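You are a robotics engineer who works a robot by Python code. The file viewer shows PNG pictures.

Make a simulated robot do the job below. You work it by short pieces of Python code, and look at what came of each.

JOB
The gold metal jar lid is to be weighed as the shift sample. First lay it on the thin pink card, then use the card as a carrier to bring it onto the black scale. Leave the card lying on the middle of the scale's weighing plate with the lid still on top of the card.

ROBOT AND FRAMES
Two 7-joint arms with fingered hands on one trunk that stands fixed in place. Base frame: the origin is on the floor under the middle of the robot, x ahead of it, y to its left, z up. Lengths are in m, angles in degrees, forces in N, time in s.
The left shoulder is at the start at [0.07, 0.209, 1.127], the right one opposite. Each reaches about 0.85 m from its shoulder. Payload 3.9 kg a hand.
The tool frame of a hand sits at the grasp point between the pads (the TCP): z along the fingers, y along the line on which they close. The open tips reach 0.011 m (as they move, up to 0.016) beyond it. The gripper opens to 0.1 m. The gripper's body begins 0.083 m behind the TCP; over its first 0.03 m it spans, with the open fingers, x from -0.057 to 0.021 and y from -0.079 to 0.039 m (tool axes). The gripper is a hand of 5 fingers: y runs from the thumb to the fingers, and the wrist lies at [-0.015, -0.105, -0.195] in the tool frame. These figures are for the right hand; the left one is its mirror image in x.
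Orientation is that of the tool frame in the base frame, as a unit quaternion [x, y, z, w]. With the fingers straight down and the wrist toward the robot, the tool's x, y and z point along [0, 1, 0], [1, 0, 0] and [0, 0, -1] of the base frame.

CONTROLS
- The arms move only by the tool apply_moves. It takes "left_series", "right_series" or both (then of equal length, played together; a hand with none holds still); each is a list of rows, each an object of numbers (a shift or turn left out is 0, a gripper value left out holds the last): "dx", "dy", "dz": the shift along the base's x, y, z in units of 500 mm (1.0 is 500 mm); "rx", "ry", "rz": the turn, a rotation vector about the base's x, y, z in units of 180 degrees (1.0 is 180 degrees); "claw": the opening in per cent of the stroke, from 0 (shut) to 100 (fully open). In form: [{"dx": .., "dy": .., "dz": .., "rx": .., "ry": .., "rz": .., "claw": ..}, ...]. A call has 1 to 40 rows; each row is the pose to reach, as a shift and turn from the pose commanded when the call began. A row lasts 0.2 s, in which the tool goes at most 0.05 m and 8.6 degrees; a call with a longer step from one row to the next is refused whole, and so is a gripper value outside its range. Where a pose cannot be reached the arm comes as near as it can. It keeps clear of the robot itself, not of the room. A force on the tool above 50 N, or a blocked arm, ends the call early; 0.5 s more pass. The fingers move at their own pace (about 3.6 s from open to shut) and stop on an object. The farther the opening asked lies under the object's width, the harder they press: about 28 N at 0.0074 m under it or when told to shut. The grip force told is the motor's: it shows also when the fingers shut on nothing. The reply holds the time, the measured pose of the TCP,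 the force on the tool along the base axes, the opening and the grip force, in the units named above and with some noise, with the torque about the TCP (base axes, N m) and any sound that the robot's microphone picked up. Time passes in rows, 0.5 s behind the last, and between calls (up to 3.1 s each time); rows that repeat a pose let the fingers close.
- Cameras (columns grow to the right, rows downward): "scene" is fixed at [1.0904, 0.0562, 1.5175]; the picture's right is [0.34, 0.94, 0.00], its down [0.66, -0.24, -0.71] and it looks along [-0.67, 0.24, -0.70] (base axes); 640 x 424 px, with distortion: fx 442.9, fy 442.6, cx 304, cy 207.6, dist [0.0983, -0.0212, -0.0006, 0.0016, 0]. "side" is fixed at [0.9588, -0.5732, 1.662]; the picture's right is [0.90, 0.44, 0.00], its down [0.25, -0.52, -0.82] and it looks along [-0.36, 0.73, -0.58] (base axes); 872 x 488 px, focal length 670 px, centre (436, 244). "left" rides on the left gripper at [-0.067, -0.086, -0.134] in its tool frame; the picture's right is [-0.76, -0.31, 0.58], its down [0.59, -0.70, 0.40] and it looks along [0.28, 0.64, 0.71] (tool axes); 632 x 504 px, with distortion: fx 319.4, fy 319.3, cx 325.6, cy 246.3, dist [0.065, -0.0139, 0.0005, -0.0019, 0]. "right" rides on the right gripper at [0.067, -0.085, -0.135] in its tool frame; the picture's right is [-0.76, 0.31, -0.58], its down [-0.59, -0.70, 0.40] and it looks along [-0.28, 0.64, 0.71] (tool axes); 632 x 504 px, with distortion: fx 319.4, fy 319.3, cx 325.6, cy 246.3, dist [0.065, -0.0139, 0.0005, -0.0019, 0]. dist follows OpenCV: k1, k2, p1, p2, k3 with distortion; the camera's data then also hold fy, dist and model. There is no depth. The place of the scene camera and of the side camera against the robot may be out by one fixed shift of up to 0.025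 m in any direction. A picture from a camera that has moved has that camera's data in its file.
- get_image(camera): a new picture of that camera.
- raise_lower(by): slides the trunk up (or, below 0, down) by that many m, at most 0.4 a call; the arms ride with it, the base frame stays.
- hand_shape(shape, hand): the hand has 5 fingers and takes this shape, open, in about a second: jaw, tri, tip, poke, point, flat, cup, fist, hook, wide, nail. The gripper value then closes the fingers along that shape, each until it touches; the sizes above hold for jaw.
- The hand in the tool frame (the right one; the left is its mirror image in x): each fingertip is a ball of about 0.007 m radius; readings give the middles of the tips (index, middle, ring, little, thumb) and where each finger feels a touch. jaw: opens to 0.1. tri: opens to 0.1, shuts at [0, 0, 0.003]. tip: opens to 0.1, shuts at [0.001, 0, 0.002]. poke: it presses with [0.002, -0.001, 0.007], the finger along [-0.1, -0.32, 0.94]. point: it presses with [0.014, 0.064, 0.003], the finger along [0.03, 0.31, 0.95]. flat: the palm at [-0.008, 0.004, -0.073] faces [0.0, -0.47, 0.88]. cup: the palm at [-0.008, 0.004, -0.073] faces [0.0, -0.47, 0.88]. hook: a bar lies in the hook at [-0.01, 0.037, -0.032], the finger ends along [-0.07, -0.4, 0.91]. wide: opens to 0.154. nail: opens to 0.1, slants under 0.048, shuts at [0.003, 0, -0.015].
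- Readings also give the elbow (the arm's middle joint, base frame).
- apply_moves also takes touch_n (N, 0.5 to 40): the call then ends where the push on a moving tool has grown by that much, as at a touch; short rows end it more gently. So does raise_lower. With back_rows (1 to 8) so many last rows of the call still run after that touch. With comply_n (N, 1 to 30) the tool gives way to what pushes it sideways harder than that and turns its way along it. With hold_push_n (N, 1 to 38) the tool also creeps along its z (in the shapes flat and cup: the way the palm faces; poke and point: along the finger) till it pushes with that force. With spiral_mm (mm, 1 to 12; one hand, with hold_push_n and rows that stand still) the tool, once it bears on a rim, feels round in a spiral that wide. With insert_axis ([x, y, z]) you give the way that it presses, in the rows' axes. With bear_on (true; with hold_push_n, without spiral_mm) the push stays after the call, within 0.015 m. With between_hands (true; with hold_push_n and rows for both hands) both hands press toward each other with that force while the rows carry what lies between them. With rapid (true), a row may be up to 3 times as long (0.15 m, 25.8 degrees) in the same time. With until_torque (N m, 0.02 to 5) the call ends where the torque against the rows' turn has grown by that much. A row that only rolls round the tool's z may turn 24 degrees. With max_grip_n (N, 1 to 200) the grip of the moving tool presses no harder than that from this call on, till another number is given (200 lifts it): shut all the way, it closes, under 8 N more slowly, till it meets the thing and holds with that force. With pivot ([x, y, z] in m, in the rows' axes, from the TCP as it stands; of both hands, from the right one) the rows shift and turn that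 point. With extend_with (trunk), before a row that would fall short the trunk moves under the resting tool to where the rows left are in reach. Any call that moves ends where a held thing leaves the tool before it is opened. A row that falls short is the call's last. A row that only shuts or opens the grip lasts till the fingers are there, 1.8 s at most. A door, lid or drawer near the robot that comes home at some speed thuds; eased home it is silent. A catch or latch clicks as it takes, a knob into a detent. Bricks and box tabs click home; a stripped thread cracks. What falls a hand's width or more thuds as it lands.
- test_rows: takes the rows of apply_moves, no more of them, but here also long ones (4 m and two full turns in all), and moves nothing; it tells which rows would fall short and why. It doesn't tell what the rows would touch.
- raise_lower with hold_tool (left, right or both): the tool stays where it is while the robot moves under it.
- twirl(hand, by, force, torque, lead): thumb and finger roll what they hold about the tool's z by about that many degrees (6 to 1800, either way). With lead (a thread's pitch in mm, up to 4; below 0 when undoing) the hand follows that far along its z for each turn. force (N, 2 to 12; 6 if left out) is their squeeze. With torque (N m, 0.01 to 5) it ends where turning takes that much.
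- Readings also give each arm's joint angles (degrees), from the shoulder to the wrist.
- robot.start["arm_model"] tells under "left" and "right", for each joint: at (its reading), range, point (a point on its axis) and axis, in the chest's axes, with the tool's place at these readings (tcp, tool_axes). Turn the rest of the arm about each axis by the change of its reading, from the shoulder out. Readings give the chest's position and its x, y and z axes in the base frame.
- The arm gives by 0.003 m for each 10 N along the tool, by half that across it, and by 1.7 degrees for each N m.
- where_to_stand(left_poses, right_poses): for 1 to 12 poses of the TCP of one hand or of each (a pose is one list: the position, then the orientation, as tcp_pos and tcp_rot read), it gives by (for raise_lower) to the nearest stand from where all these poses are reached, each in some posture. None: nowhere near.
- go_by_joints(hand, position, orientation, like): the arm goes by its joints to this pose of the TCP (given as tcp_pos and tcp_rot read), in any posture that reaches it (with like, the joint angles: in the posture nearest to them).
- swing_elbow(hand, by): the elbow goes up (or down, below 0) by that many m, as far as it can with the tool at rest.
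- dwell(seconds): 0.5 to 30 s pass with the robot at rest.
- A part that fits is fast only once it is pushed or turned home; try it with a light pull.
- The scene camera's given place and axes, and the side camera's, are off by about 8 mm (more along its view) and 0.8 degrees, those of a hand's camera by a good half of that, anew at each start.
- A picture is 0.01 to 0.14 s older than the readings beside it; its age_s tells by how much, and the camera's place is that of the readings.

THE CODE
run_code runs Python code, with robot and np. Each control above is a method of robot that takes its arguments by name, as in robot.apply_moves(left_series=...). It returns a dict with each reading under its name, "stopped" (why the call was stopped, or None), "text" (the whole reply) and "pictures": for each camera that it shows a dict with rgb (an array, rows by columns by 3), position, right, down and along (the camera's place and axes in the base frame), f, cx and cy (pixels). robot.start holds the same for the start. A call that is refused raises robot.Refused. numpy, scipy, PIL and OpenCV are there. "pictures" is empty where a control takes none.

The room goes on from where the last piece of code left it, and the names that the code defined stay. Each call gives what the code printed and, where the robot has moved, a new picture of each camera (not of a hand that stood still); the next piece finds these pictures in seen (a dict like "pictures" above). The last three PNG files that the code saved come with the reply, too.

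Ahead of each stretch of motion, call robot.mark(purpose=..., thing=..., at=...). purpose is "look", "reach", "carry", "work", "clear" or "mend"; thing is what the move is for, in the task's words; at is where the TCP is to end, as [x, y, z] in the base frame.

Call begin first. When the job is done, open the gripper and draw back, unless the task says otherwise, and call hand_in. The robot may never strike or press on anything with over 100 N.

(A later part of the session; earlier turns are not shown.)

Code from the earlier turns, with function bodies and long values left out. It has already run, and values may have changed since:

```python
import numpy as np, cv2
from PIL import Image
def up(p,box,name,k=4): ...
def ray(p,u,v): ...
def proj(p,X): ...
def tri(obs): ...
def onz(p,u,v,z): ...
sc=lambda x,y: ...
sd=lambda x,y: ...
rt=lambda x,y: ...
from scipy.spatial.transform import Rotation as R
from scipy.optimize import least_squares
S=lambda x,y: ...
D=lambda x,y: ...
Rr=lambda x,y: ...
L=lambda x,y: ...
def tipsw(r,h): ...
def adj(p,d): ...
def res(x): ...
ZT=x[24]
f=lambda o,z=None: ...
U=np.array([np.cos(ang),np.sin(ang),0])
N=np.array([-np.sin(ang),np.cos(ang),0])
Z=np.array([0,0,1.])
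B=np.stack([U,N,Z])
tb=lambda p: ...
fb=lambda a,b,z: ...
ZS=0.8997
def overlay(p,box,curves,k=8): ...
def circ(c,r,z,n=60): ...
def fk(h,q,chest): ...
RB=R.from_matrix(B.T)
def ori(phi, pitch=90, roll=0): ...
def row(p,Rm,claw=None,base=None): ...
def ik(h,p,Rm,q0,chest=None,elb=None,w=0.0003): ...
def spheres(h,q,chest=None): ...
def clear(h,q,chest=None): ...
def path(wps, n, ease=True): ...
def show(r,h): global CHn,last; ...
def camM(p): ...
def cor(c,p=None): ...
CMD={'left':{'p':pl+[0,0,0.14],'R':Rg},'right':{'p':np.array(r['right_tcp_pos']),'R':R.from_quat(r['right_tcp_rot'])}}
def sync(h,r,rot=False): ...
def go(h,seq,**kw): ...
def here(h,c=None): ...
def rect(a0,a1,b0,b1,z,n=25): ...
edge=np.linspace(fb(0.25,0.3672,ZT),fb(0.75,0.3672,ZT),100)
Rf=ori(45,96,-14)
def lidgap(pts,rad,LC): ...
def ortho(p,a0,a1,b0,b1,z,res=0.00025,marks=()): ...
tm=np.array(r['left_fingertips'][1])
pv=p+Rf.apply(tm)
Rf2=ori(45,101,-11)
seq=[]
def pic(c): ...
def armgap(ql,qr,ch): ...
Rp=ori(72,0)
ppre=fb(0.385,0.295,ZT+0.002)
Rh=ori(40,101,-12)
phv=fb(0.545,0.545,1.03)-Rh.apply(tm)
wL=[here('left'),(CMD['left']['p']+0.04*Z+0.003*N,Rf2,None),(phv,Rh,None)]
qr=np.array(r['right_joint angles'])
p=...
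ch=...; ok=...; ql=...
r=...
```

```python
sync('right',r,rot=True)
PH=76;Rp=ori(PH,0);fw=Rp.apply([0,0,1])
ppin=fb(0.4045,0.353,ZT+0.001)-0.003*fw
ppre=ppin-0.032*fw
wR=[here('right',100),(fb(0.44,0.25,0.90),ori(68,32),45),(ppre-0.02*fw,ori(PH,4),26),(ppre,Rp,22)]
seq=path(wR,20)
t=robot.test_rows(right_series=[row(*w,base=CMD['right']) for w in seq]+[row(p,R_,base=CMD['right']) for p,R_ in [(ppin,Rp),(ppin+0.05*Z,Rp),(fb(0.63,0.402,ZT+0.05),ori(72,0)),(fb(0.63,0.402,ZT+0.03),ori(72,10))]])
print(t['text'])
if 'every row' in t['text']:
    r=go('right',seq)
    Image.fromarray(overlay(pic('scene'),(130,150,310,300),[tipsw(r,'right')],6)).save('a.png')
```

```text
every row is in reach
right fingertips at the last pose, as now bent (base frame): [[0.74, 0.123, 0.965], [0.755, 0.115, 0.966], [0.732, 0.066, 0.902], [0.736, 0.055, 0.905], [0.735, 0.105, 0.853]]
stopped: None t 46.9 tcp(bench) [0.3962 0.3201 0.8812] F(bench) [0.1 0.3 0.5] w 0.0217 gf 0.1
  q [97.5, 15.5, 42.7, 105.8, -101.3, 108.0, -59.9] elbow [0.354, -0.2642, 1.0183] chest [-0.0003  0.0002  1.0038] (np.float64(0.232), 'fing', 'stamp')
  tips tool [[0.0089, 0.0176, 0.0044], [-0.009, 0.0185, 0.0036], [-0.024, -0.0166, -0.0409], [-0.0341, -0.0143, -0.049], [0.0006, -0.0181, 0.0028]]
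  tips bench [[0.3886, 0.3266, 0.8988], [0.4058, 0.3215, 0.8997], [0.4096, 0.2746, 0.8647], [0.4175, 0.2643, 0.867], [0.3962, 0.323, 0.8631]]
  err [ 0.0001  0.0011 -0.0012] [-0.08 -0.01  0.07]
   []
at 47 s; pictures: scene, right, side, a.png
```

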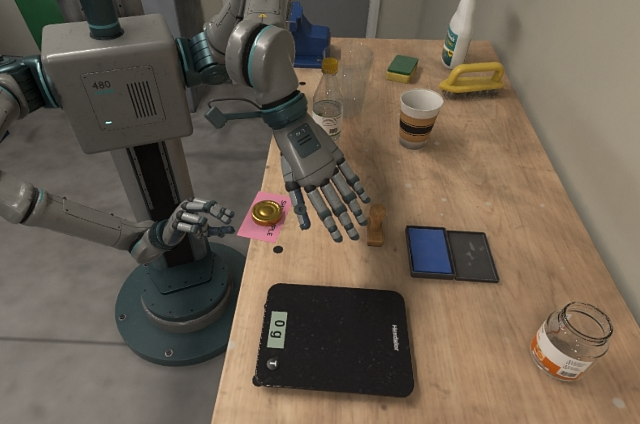

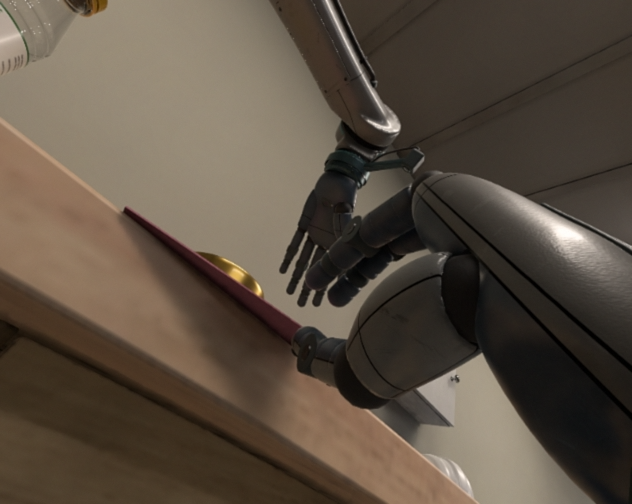

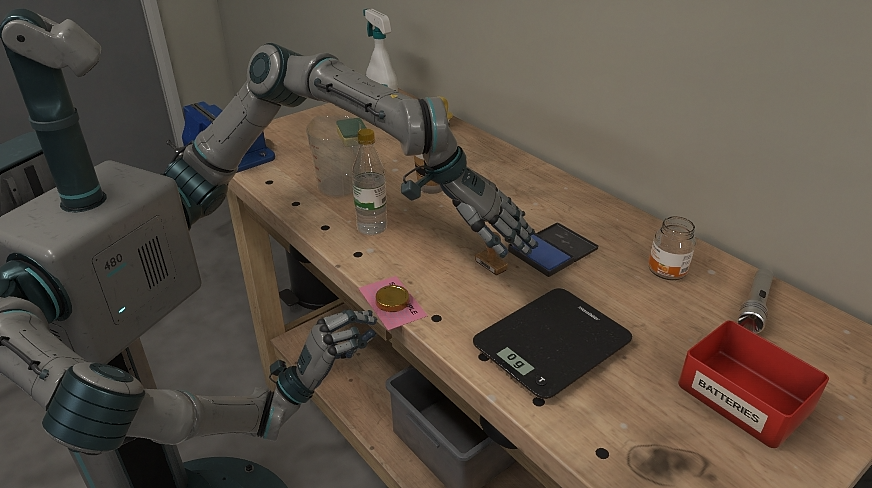

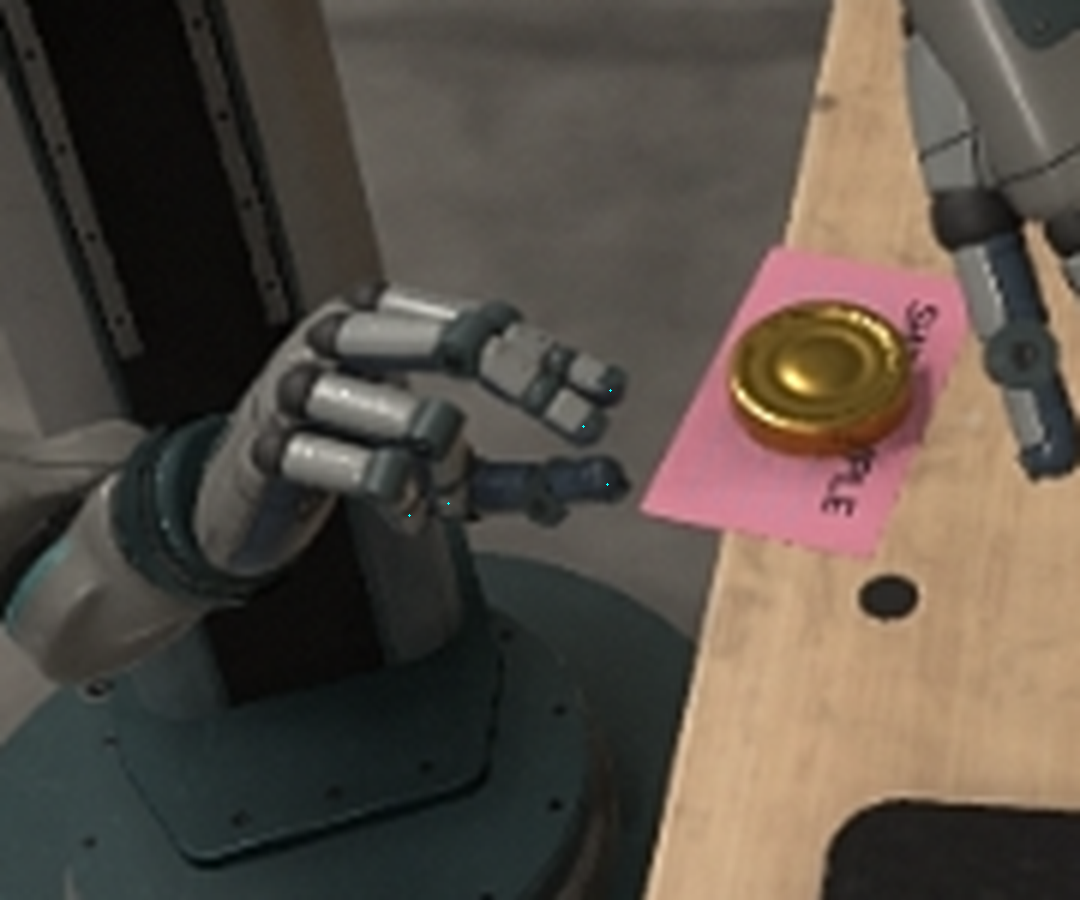

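```python
seq=[(ppre+(ppin+0.0005*Z-0.001*N-ppre)*k,Rp,22-9*k) for k in np.arange(1,8)/7]
r=go('right',seq,touch_n=3)
def cardpts(c,ang,z,n=25):
    e1=np.array([np.cos(np.radians(ang)),np.sin(np.radians(ang)),0]);e2=np.cross(Z,e1);c=np.array([*c,z])
    k=[c+sx*0.0635*e1+sy*0.038*e2 for sx,sy in((-1,-1),(1,-1),(1,1),(-1,1))]
    return np.vstack([np.linspace(k[i],k[(i+1)%4],n) for i in range(4)])@B
cs=[tipsw(r,'right'),cardpts((0.3688,0.3888),-11.4,ZT),edge]
Image.fromarray(overlay(pic('right'),(60,130,420,420),cs,3)).save('a.png')
Image.fromarray(np.hstack([overlay(pic('scene'),(190,175,300,265),cs,6),overlay(pic('side'),(330,265,440,355),cs,6)])).save('b.png')
```

```text
stopped: None t 48.8 tcp(bench) [0.4022 0.3478 0.8831] F(bench) [-0.6 -0.4  0.5] w 0.012 gf 0.1
  q [97.0, 11.2, 44.0, 100.2, -97.3, 105.9, -57.0] elbow [0.357, -0.2439, 1.0174] chest [-0.0003  0.0002  1.0038] (np.float64(0.205), 'fing', 'stamp')
  tips tool [[0.0074, 0.0118, 0.0032], [-0.009, 0.0109, 0.0027], [-0.023, -0.0176, -0.0424], [-0.0329, -0.0163, -0.0499], [0.0004, -0.0102, 0.0018]]
  tips bench [[0.3958, 0.3527, 0.8949], [0.4116, 0.3483, 0.894], [0.4145, 0.3011, 0.8656], [0.4223, 0.2915, 0.867], [0.4023, 0.3496, 0.8729]]
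  err [-0.0016 -0.0013  0.0002] [-0.16 -0.01  0.25]
   []
at 49 s; pictures: scene, right, side, a.png, b.png
```

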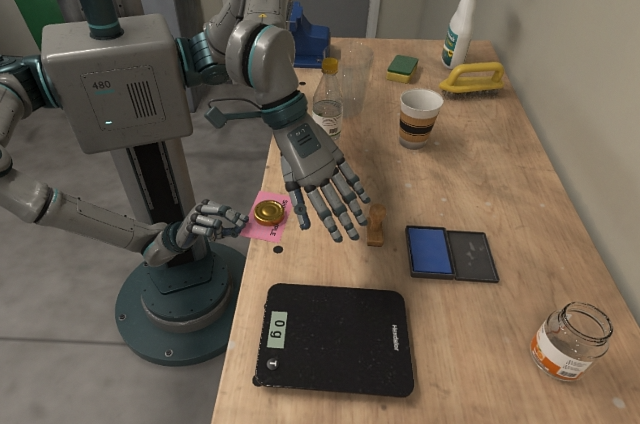

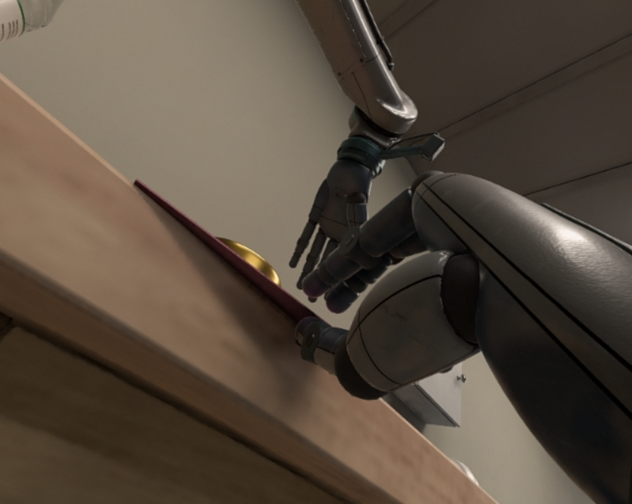

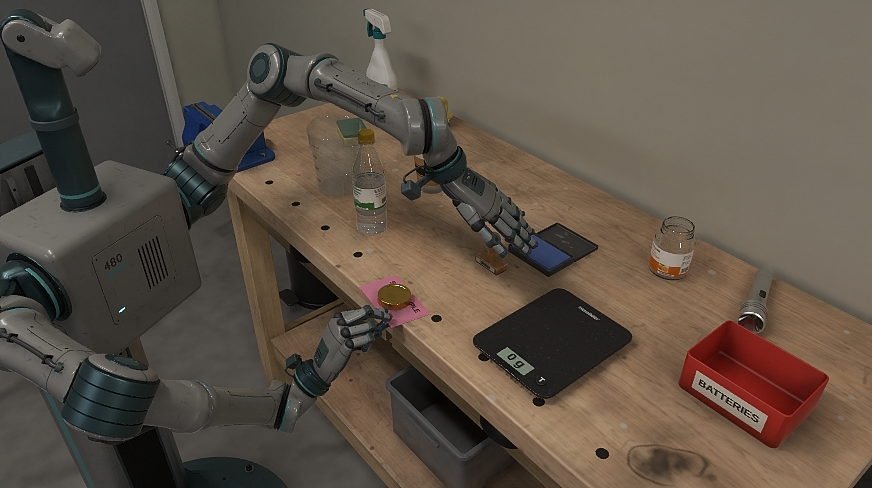

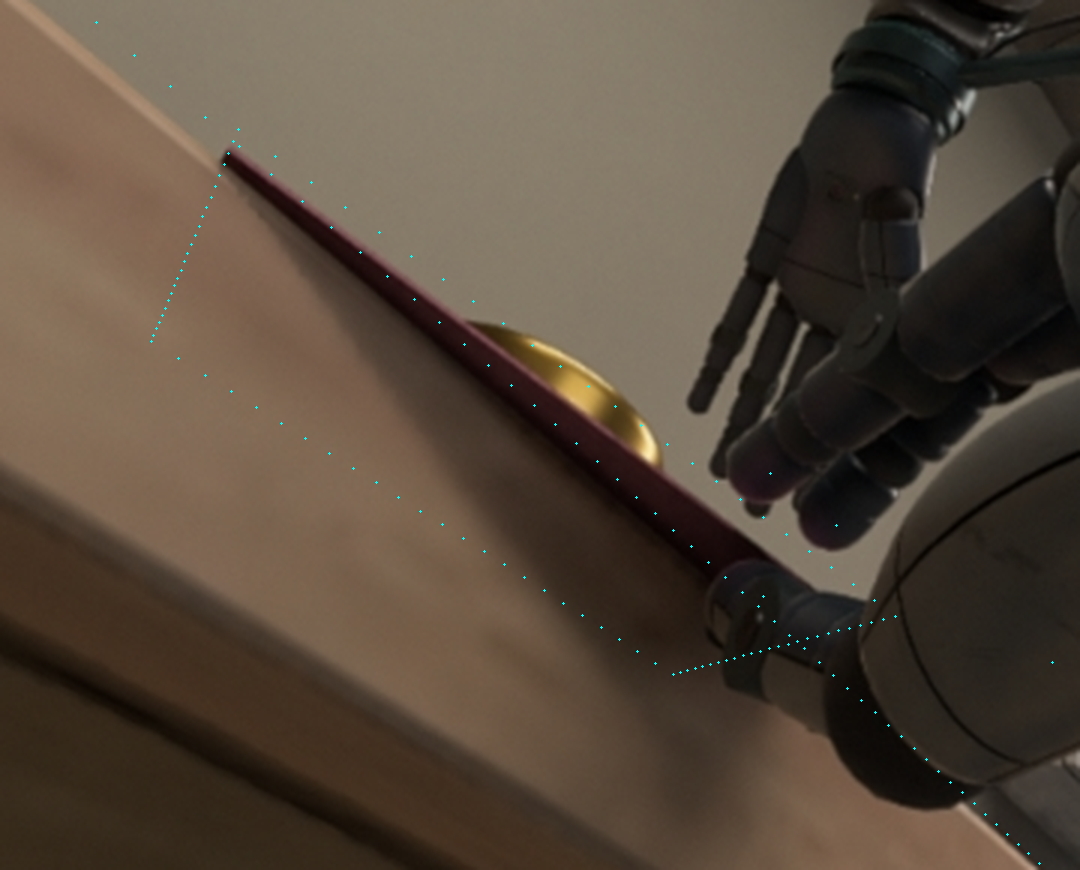

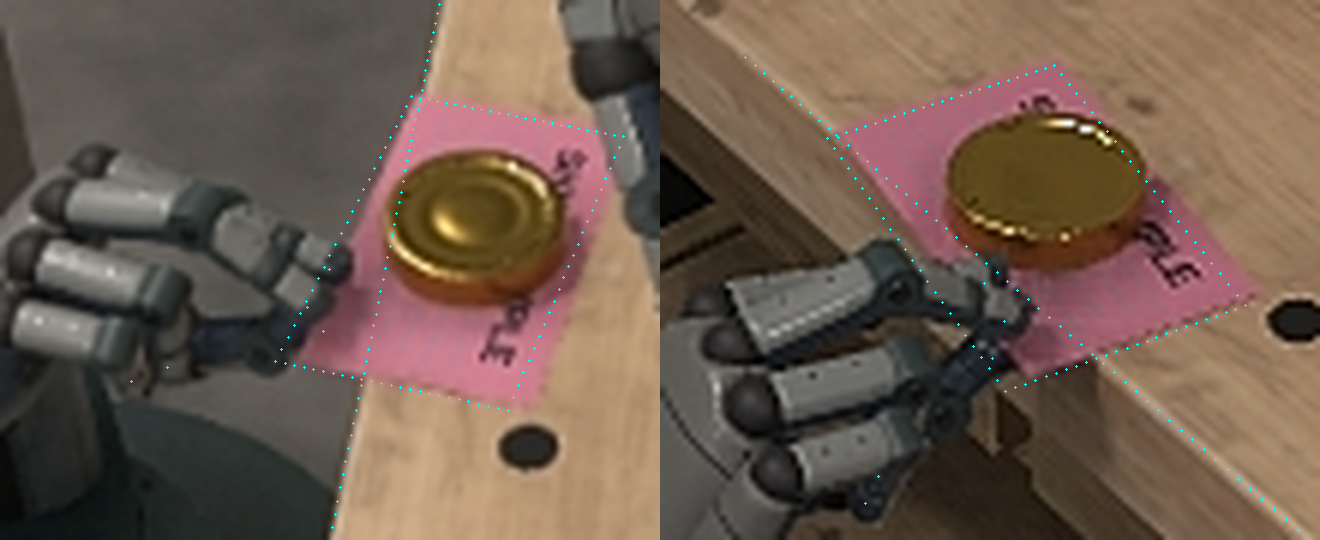

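```python
Image.fromarray(np.hstack([ortho(cor('left'),0.28,0.47,0.31,0.47,ZT),ortho(cor('scene'),0.28,0.47,0.31,0.47,ZT)])).save('a.png')
p=cor('right')
for z in (0.879,0.880,0.881):
    print(z,tb([onz(p,60+u/3-.5,130+v/3-.5,z) for u,v in((226,154),(470,330),(660,474),(765,558))]))
for b in (0.365,0.366,0.367):
    o=[]
    for u,v in((20,0),(215,158),(965,805)):
        O,d=ray(p,60+u/3-.5,130+v/3-.5);o.append(tb(O+d*(b-O@N)/(d@N)))
    print(b,np.array(o))
im=Image.fromarray(np.clip(seen['right']['rgb']*2.2,0,255).astype(np.uint8)).crop((260,260,400,400)).resize((980,980),Image.LANCZOS);im.save('b.png')
```

```text
0.879 [[0.3003 0.3668 0.879 ]
 [0.3381 0.3593 0.879 ]
 [0.3752 0.3533 0.879 ]
 [0.3999 0.3502 0.879 ]]
0.88 [[0.3002 0.3685 0.88  ]
 [0.3385 0.3609 0.88  ]
 [0.3761 0.3548 0.88  ]
 [0.401  0.3517 0.88  ]]
0.881 [[0.3001 0.3702 0.881 ]
 [0.339  0.3625 0.881 ]
 [0.377  0.3563 0.881 ]
 [0.4022 0.3531 0.881 ]]
0.365 [[0.2751 0.365  0.8757]
 [0.2999 0.365  0.8764]
 [0.491  0.365  0.8783]]
0.366 [[0.2748 0.366  0.8762]
 [0.2998 0.366  0.877 ]
 [0.4924 0.366  0.8789]]
0.367 [[0.2746 0.367  0.8768]
 [0.2998 0.367  0.8776]
 [0.4938 0.367  0.8795]]
at 49 s; pictures: a.png, b.png
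```

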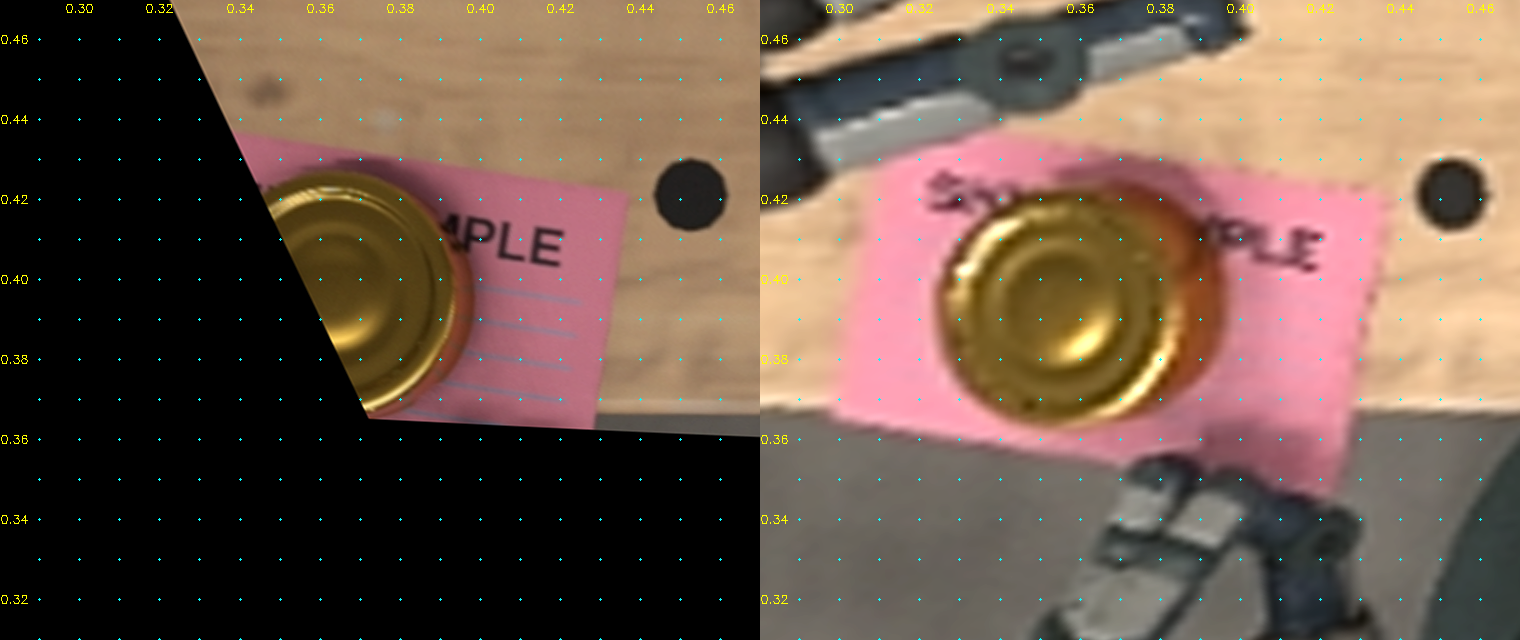

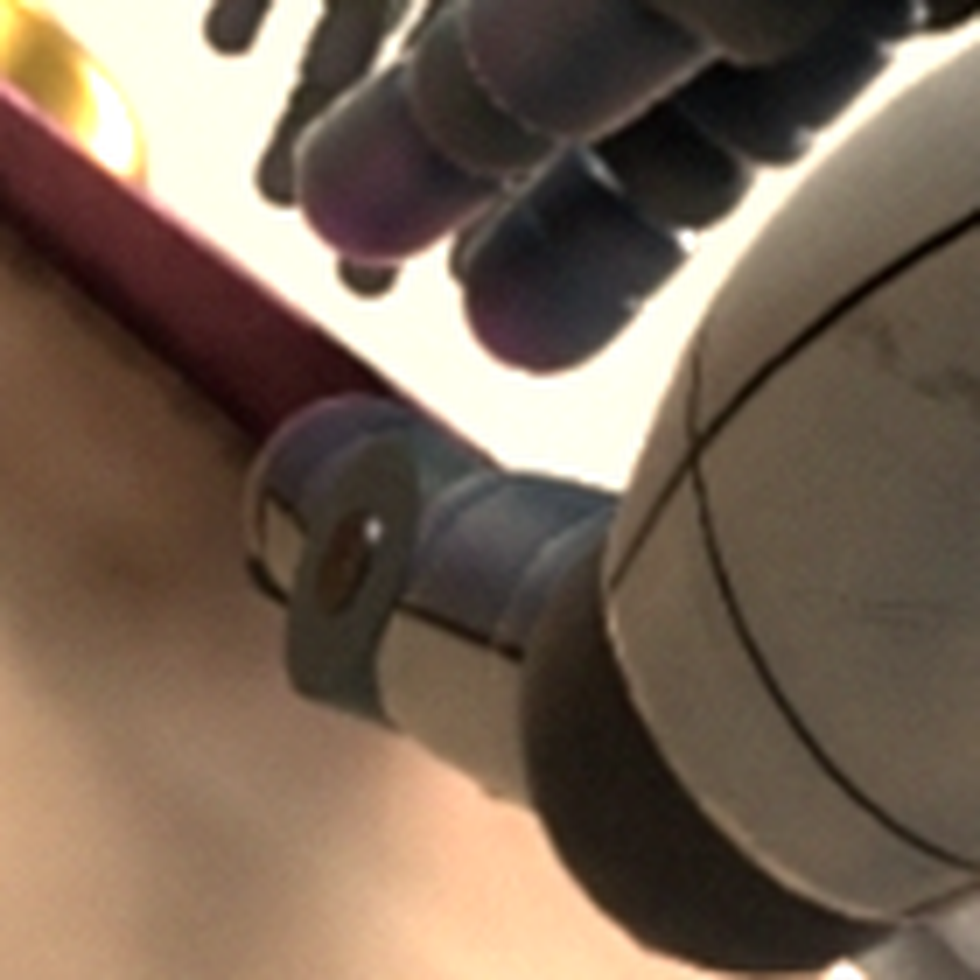

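```python
p=CMD['right']['p'].copy();d=0.0082*N+0.0035*U
seq=[(p-0.002*Z,Rp,18),(p-0.003*Z,Rp,18)]+[(p-0.003*Z+d*k,Rp,18) for k in (0.15,0.35,0.55,0.72,0.87,1)]
r=go('right',seq,touch_n=2.5)
cs=[tipsw(r,'right'),cardpts((0.3686,0.3933),-8.5,ZT),edge]
Image.fromarray(overlay(pic('right'),(60,130,420,420),cs[:1],3)).save('a.png')
Image.fromarray(np.hstack([overlay(pic('scene'),(190,175,300,265),cs,6),overlay(pic('side'),(330,265,440,355),cs,6)])).save('b.png')
```

```text
stopped: stopped in row 8 (right hand): the force on the tool changed by as much as was asked; the commanded pose now lies on the row's line, as far along as the tool got t 51.1 tcp(bench) [0.4052 0.3547 0.8785] F(bench) [0.  0.  0.1] w 0.0172 gf 0.2
  q [96.3, 10.1, 44.0, 98.3, -96.9, 105.7, -56.3] elbow [0.3556, -0.2379, 1.0148] chest [-0.0004  0.0001  1.0038] (np.float64(0.198), 'fing', 'stamp')
  tips tool [[0.0091, 0.0163, 0.0038], [-0.0092, 0.0162, 0.004], [-0.0228, -0.0169, -0.0407], [-0.0328, -0.0156, -0.0482], [0.0, -0.0176, 0.0031]]
  tips bench [[0.3972, 0.3606, 0.8948], [0.415, 0.3565, 0.8947], [0.4177, 0.3097, 0.8618], [0.4257, 0.3001, 0.8632], [0.4059, 0.3576, 0.8609]]
  err [-0.0021 -0.0026 -0.0014] [-0.23 -0.1   0.35]
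   ['right_touch: [-, -, -, -, [0.0041, -0.0196, 0.0118]]', "stopped in row 8 (right hand): the force on the tool changed by as much as was asked; the commanded pose now lies on the row's line, as far along as the tool got"]
at 51 s; pictures: scene, right, side, a.png, b.png
```

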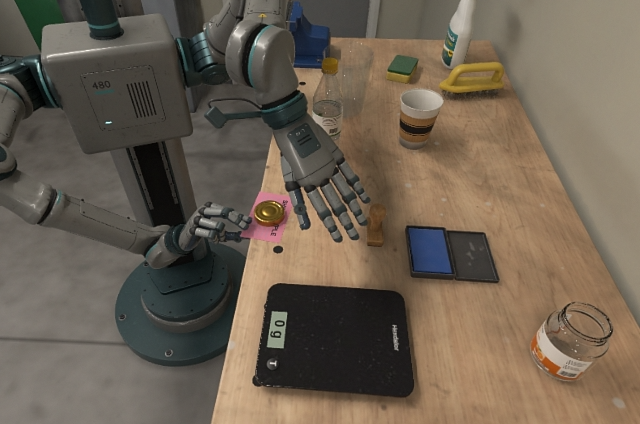

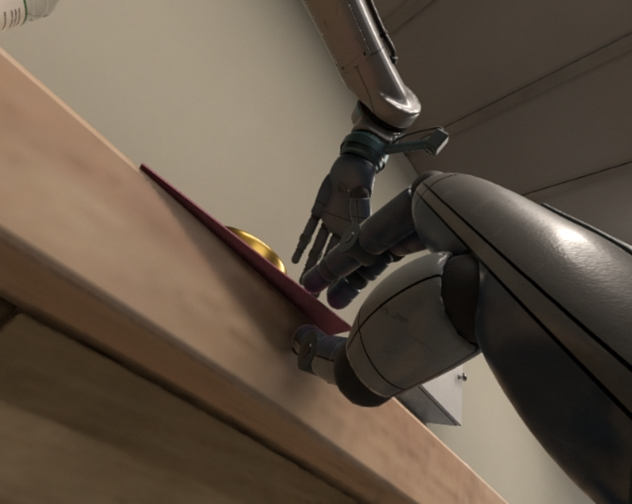

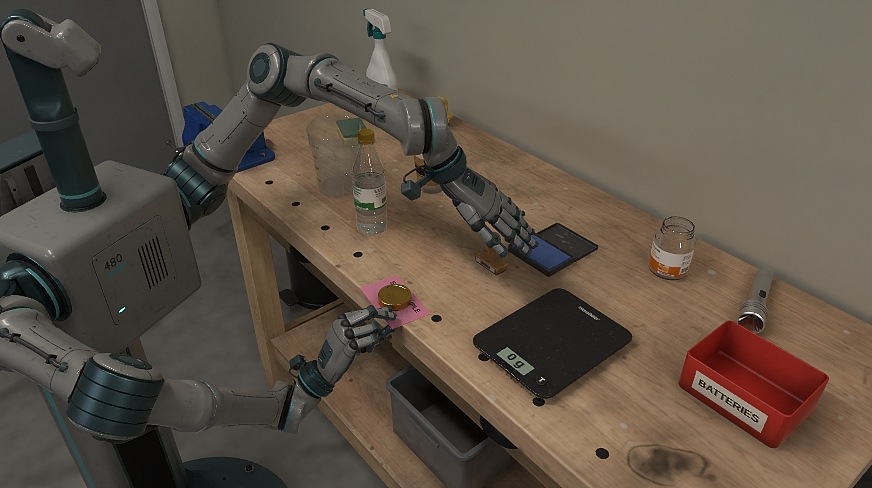

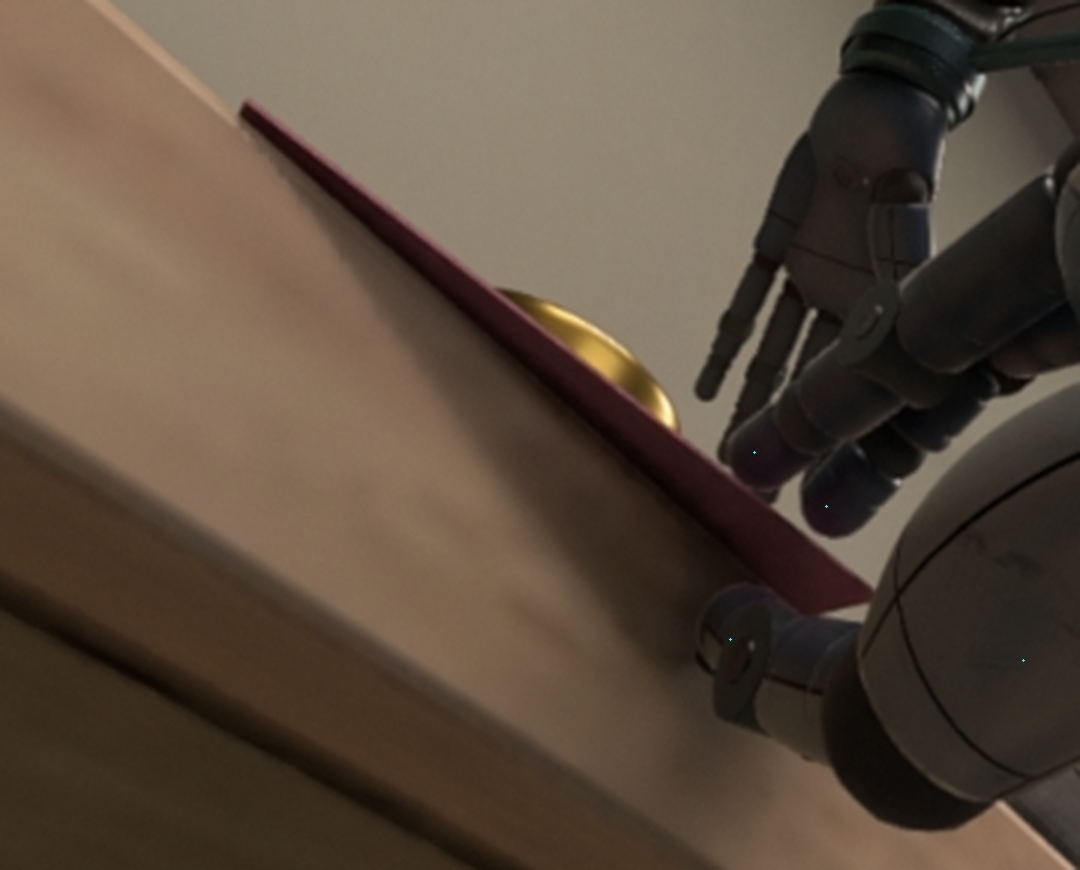

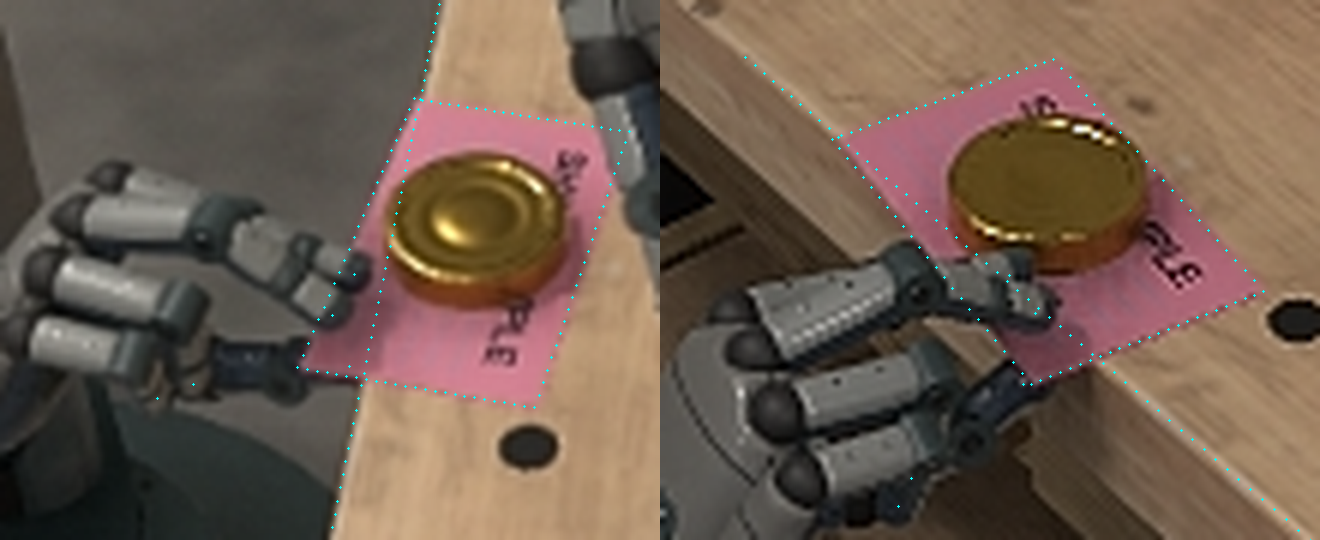

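```python
CMD['right']['R']=Rp
p=CMD['right']['p']+0.0018*Z-0.0004*N
r=go('right',[(p,Rp,15),(p,Rp,11),(p,Rp,7),(p,Rp,3),(p,Rp,0),(p,Rp,0),(p,Rp,0)],max_grip_n=15)
cs[0]=tipsw(r,'right')
Image.fromarray(overlay(pic('right'),(60,130,420,420),cs[:1],3)).save('a.png')
Image.fromarray(np.hstack([overlay(pic('scene'),(190,175,300,265),cs,6),overlay(pic('side'),(330,265,440,355),cs,6)])).save('b.png')
```

```text
stopped: None t 53.4 tcp(bench) [0.4069 0.3544 0.8812] F(bench) [ 0.9 -0.6 -0.1] w 0.0078 gf 14.8
  q [96.7, 10.3, 44.0, 98.5, -96.7, 105.6, -56.1] elbow [0.3571, -0.2379, 1.0152] chest [-0.0003  0.0002  1.0038] (np.float64(0.199), 'fing', 'stamp')
  tips tool [[0.0079, 0.008, 0.0019], [-0.0092, 0.0072, 0.0019], [-0.0228, -0.02, -0.0519], [-0.0323, -0.0174, -0.0609], [0.0015, -0.0025, -0.0004]]
  tips bench [[0.3997, 0.3582, 0.8892], [0.4163, 0.354, 0.8884], [0.4165, 0.2984, 0.8615], [0.4235, 0.2874, 0.8641], [0.4054, 0.3544, 0.8787]]
  err [0.0018 0.0001 0.0009] [-0.23 -0.18 -0.09]
   ['left_mean force: [-0.07, 0.15, -0.05]', 'right_mean force: [-0.16, -0.1, 0.21]', 'right_touch: [[0.008, 0.0027, 0.0013], [-0.009, 0.002, 0.0018], -, -, [0.0009, 0.0016, 0.0005]]']
at 54 s; pictures: scene, right, side, a.png, b.png
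```

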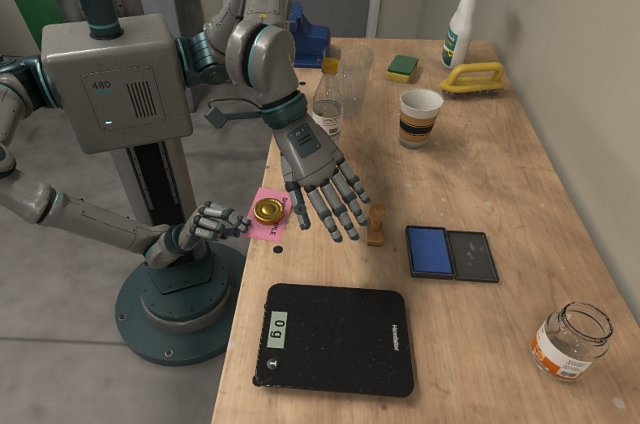

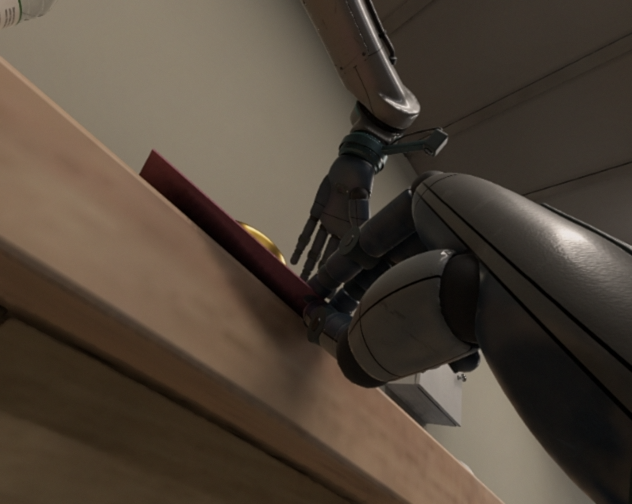

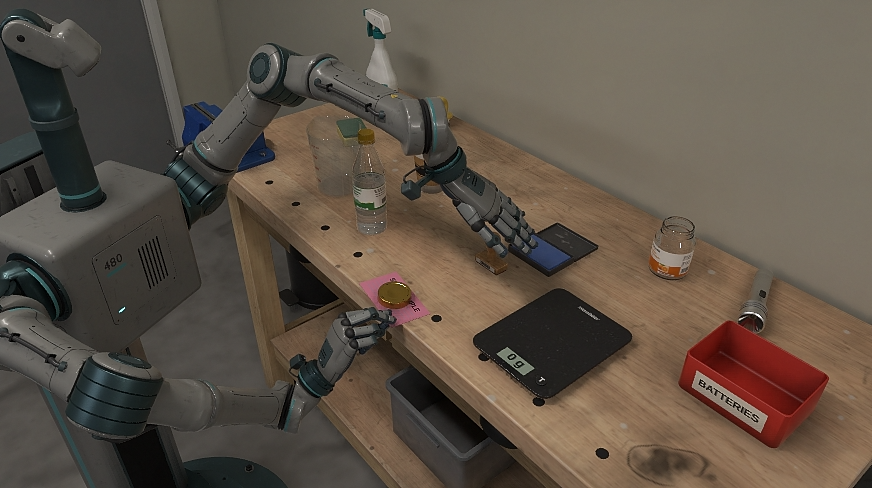

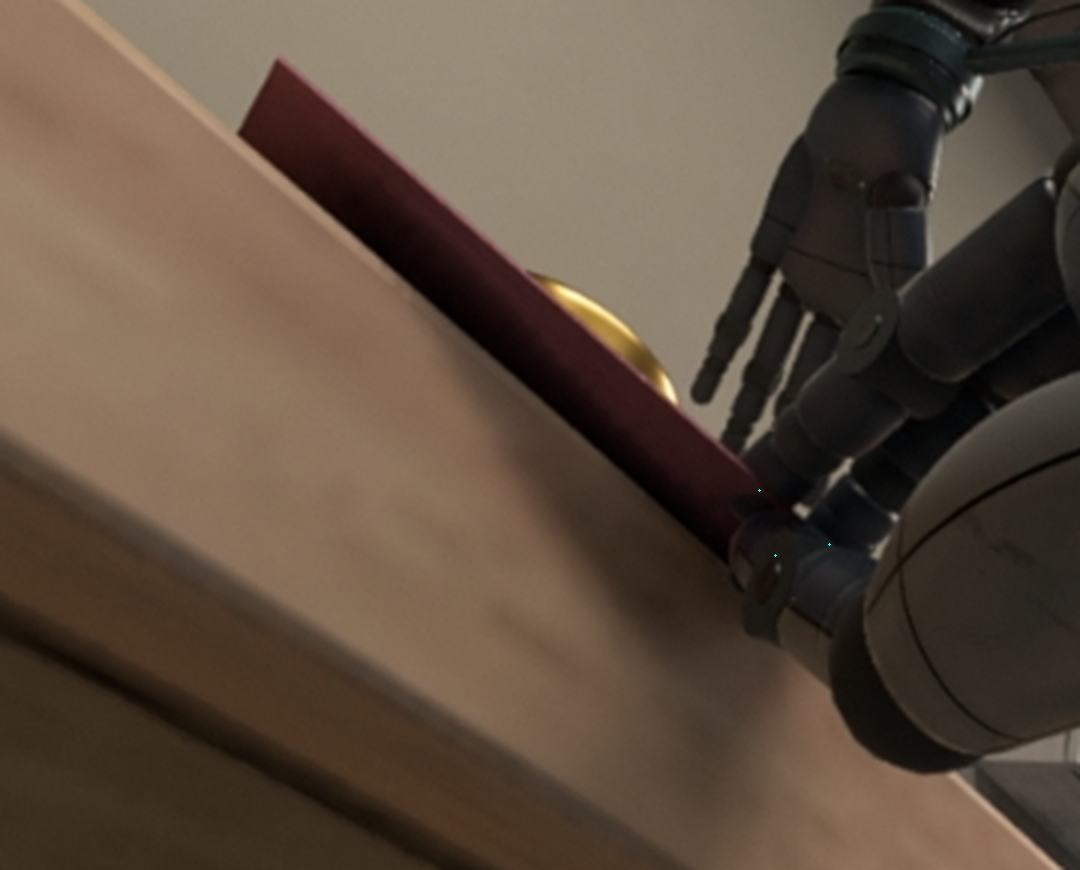

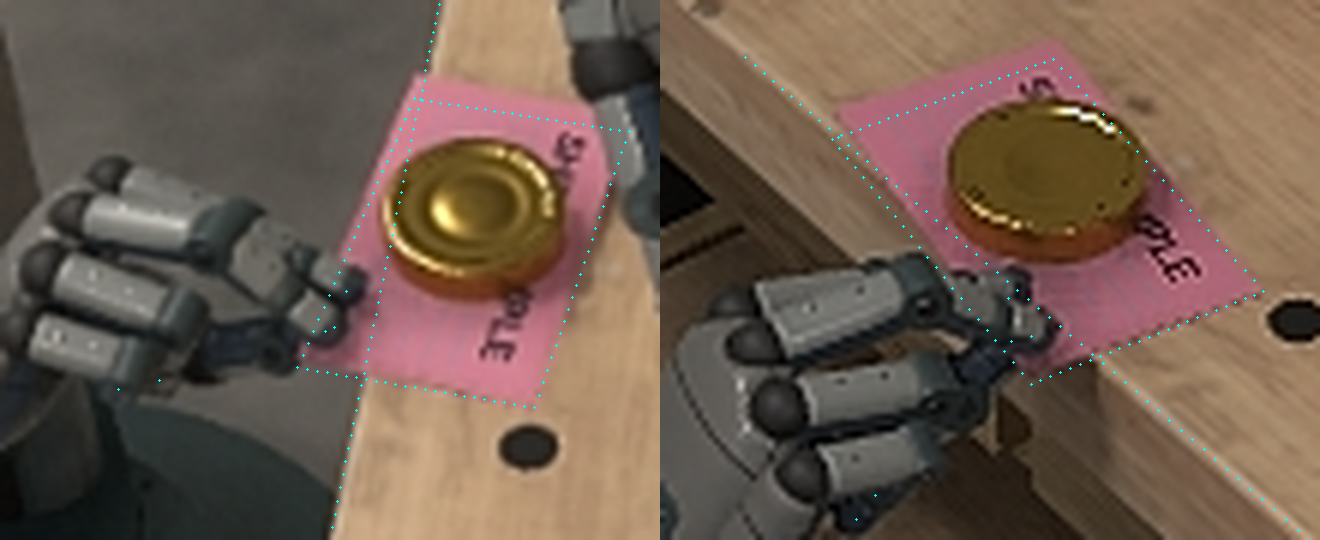

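```python
from scipy.ndimage import map_coordinates
def pink(p):
    im=p['rgb'].astype(float);return (im[...,2]-im[...,1])+0.6*(im[...,0]-im[...,1])
tt=np.linspace(-0.92,0.92,22)
EP=np.vstack([np.c_[tt*0.0633,0*tt-0.0378],np.c_[tt*0.0633,0*tt+0.0378],np.c_[0*tt-0.0633,tt*0.0378],np.c_[0*tt+0.0633,tt*0.0378]]);EP=np.c_[EP,np.zeros(len(EP))]
ET=np.repeat([[1,0,0],[1,0,0],[0,1,0],[0,1,0]],22,0);EN=np.repeat([[0,-1,0],[0,1,0],[-1,0,0],[1,0,0]],22,0)
def cpose(x,P):return (R.from_euler('ZYX',x[3:],degrees=True).apply(P)+x[:3])@B
def fitcard(ps,x0,name='a.png'):
    x=np.array(x0,float);maps=[pink(p) for p in ps]
    for W in (8,6,4,3,3):
        data=[]
        for p,m in zip(ps,maps):
            uv=proj(p,cpose(x,EP));t=proj(p,cpose(x,EP+0.001*ET))-uv;n=np.c_[t[:,1],-t[:,0]];n/=np.linalg.norm(n,axis=1)[:,None]
            n*=np.sign(((proj(p,cpose(x,EP+0.001*EN))-uv)*n).sum(1))[:,None]
            ss=np.arange(-W,W+.01,0.25);I=[];T=[]
            for i in range(len(EP)):
                q=uv[i]+ss[:,None]*n[i]
                if q.min()<1 or q[:,0].max()>m.shape[1]-2 or q[:,1].max()>m.shape[0]-2:continue
                v=map_coordinates(m,[q[:,1],q[:,0]],order=1);hi=v.max();lo=v[-3:].mean()
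                if hi<40 or hi-lo<30:continue
                th=(hi+lo)/2;j=np.where(v>th)[0].max()
                if j>=len(ss)-1:continue
                I.append(i);T.append(uv[i]+n[i]*(ss[j]+0.25*(v[j]-th)/(v[j]-v[j+1])))
            if I:data.append((p,np.array(I),np.array(T),n[I]))
        fn=lambda x:np.concatenate([((proj(p,cpose(x,EP[I]))-T)*n).sum(1) for p,I,T,n in data])
        so=least_squares(fn,x,loss='cauchy',f_scale=max(0.4,W/6),x_scale=[.001]*3+[1]*3);x=so.x
    ims=[]
    for p in ps:
        uv=proj(p,cpose(x,EP));c=uv.mean(0).astype(int);h=50 if np.ptp(uv,axis=0).max()<95 else 125
        ims.append(overlay(p,(c[0]-h,c[1]-h,c[0]+h,c[1]+h),[cpose(x,EP)],250//h))
    Image.fromarray(np.hstack(ims)).save(name)
    k=tb(cpose(x,np.array([[-1,-1,0],[1,-1,0],[1,1,0],[-1,1,0]])*[0.0633,0.0378,0]))
    print('card',x,'n',len(so.fun),'med',np.median(abs(so.fun)).round(2),'\n corners',k.round(4).tolist());return x
xc=fitcard([cor('scene'),cor('side'),cor('left')],[0.369,0.393,0.887,-8.5,4,-2])
```

```text
card [ 0.3685  0.3938  0.8868 -9.1013  3.9058 -2.1451] n 161 med 0.13 
 corners [[0.3002, 0.3665, 0.8925], [0.4249, 0.3465, 0.8839], [0.4367, 0.4211, 0.8811], [0.312, 0.4411, 0.8897]]
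at 54 s; pictures: a.png
```

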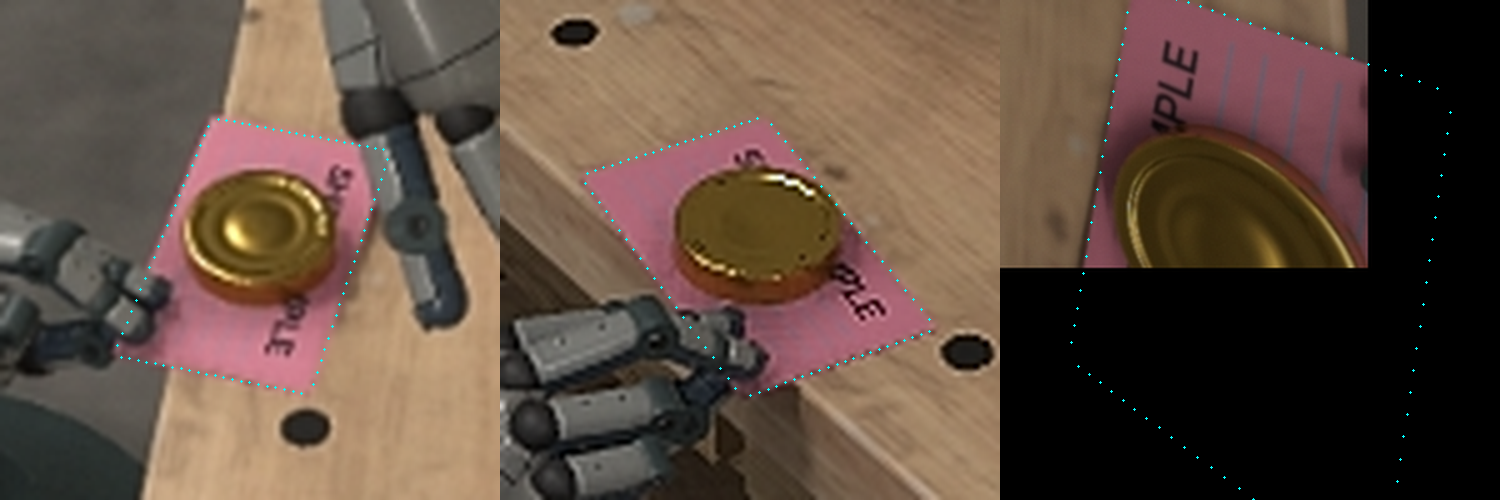

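```python
robot.mark(purpose='carry',thing='pink card with the lid, onto the black scale',at=fb(0.635,0.402,ZS+0.012).tolist())
def level(x,rx=0,ry=0,yaw=None):
    Rc_=RB*R.from_euler('ZYX',x[3:],degrees=True);Rt=RB*R.from_euler('ZYX',[x[3] if yaw is None else yaw,ry,rx],degrees=True)
    return Rt*Rc_.inv()
p=CMD['right']['p'];R1=level(xc,rx=1.5,ry=0.5)*Rp
r=go('right',path([here('right'),(p+0.009*Z,R1,None)],5))
xc=fitcard([pic('scene'),pic('side'),pic('left')],[0.369,0.393,0.891,-9,0.5,-3])
```

```text
stopped: None t 55.0 tcp(bench) [0.406  0.3534 0.8907] F(bench) [-0.3 -0.  -0.5] w 0.0078 gf 15.2
  q [95.4, 9.9, 44.7, 95.9, -101.6, 108.1, -58.4] elbow [0.3564, -0.2367, 1.0073] chest [-0.0003  0.0002  1.0038] (np.float64(0.194), 'thumb', 'stamp')
  tips tool [[0.0079, 0.008, 0.0019], [-0.0092, 0.0072, 0.0019], [-0.0233, -0.02, -0.0549], [-0.0317, -0.0173, -0.0627], [0.0015, -0.0025, -0.0004]]
  tips bench [[0.3983, 0.3568, 0.8984], [0.4149, 0.3527, 0.8985], [0.4168, 0.2956, 0.8684], [0.4229, 0.2859, 0.871], [0.4047, 0.3536, 0.8881]]
  err [ 0.0009 -0.0008  0.0014] [-0.13  0.12  0.18]
   ['right_touch: [[0.0074, 0.0036, 0.002], [-0.0086, 0.0024, 0.0007], -, -, [0.0007, 0.002, 0.0012]]']
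card [ 0.3681  0.3937  0.8937 -8.6054  3.0597 -3.6615] n 164 med 0.14 
 corners [[0.3001, 0.3658, 0.8994], [0.4251, 0.3469, 0.8927], [0.4361, 0.4216, 0.8879], [0.3111, 0.4405, 0.8946]]
at 55 s; pictures: scene, right, side, a.png
```

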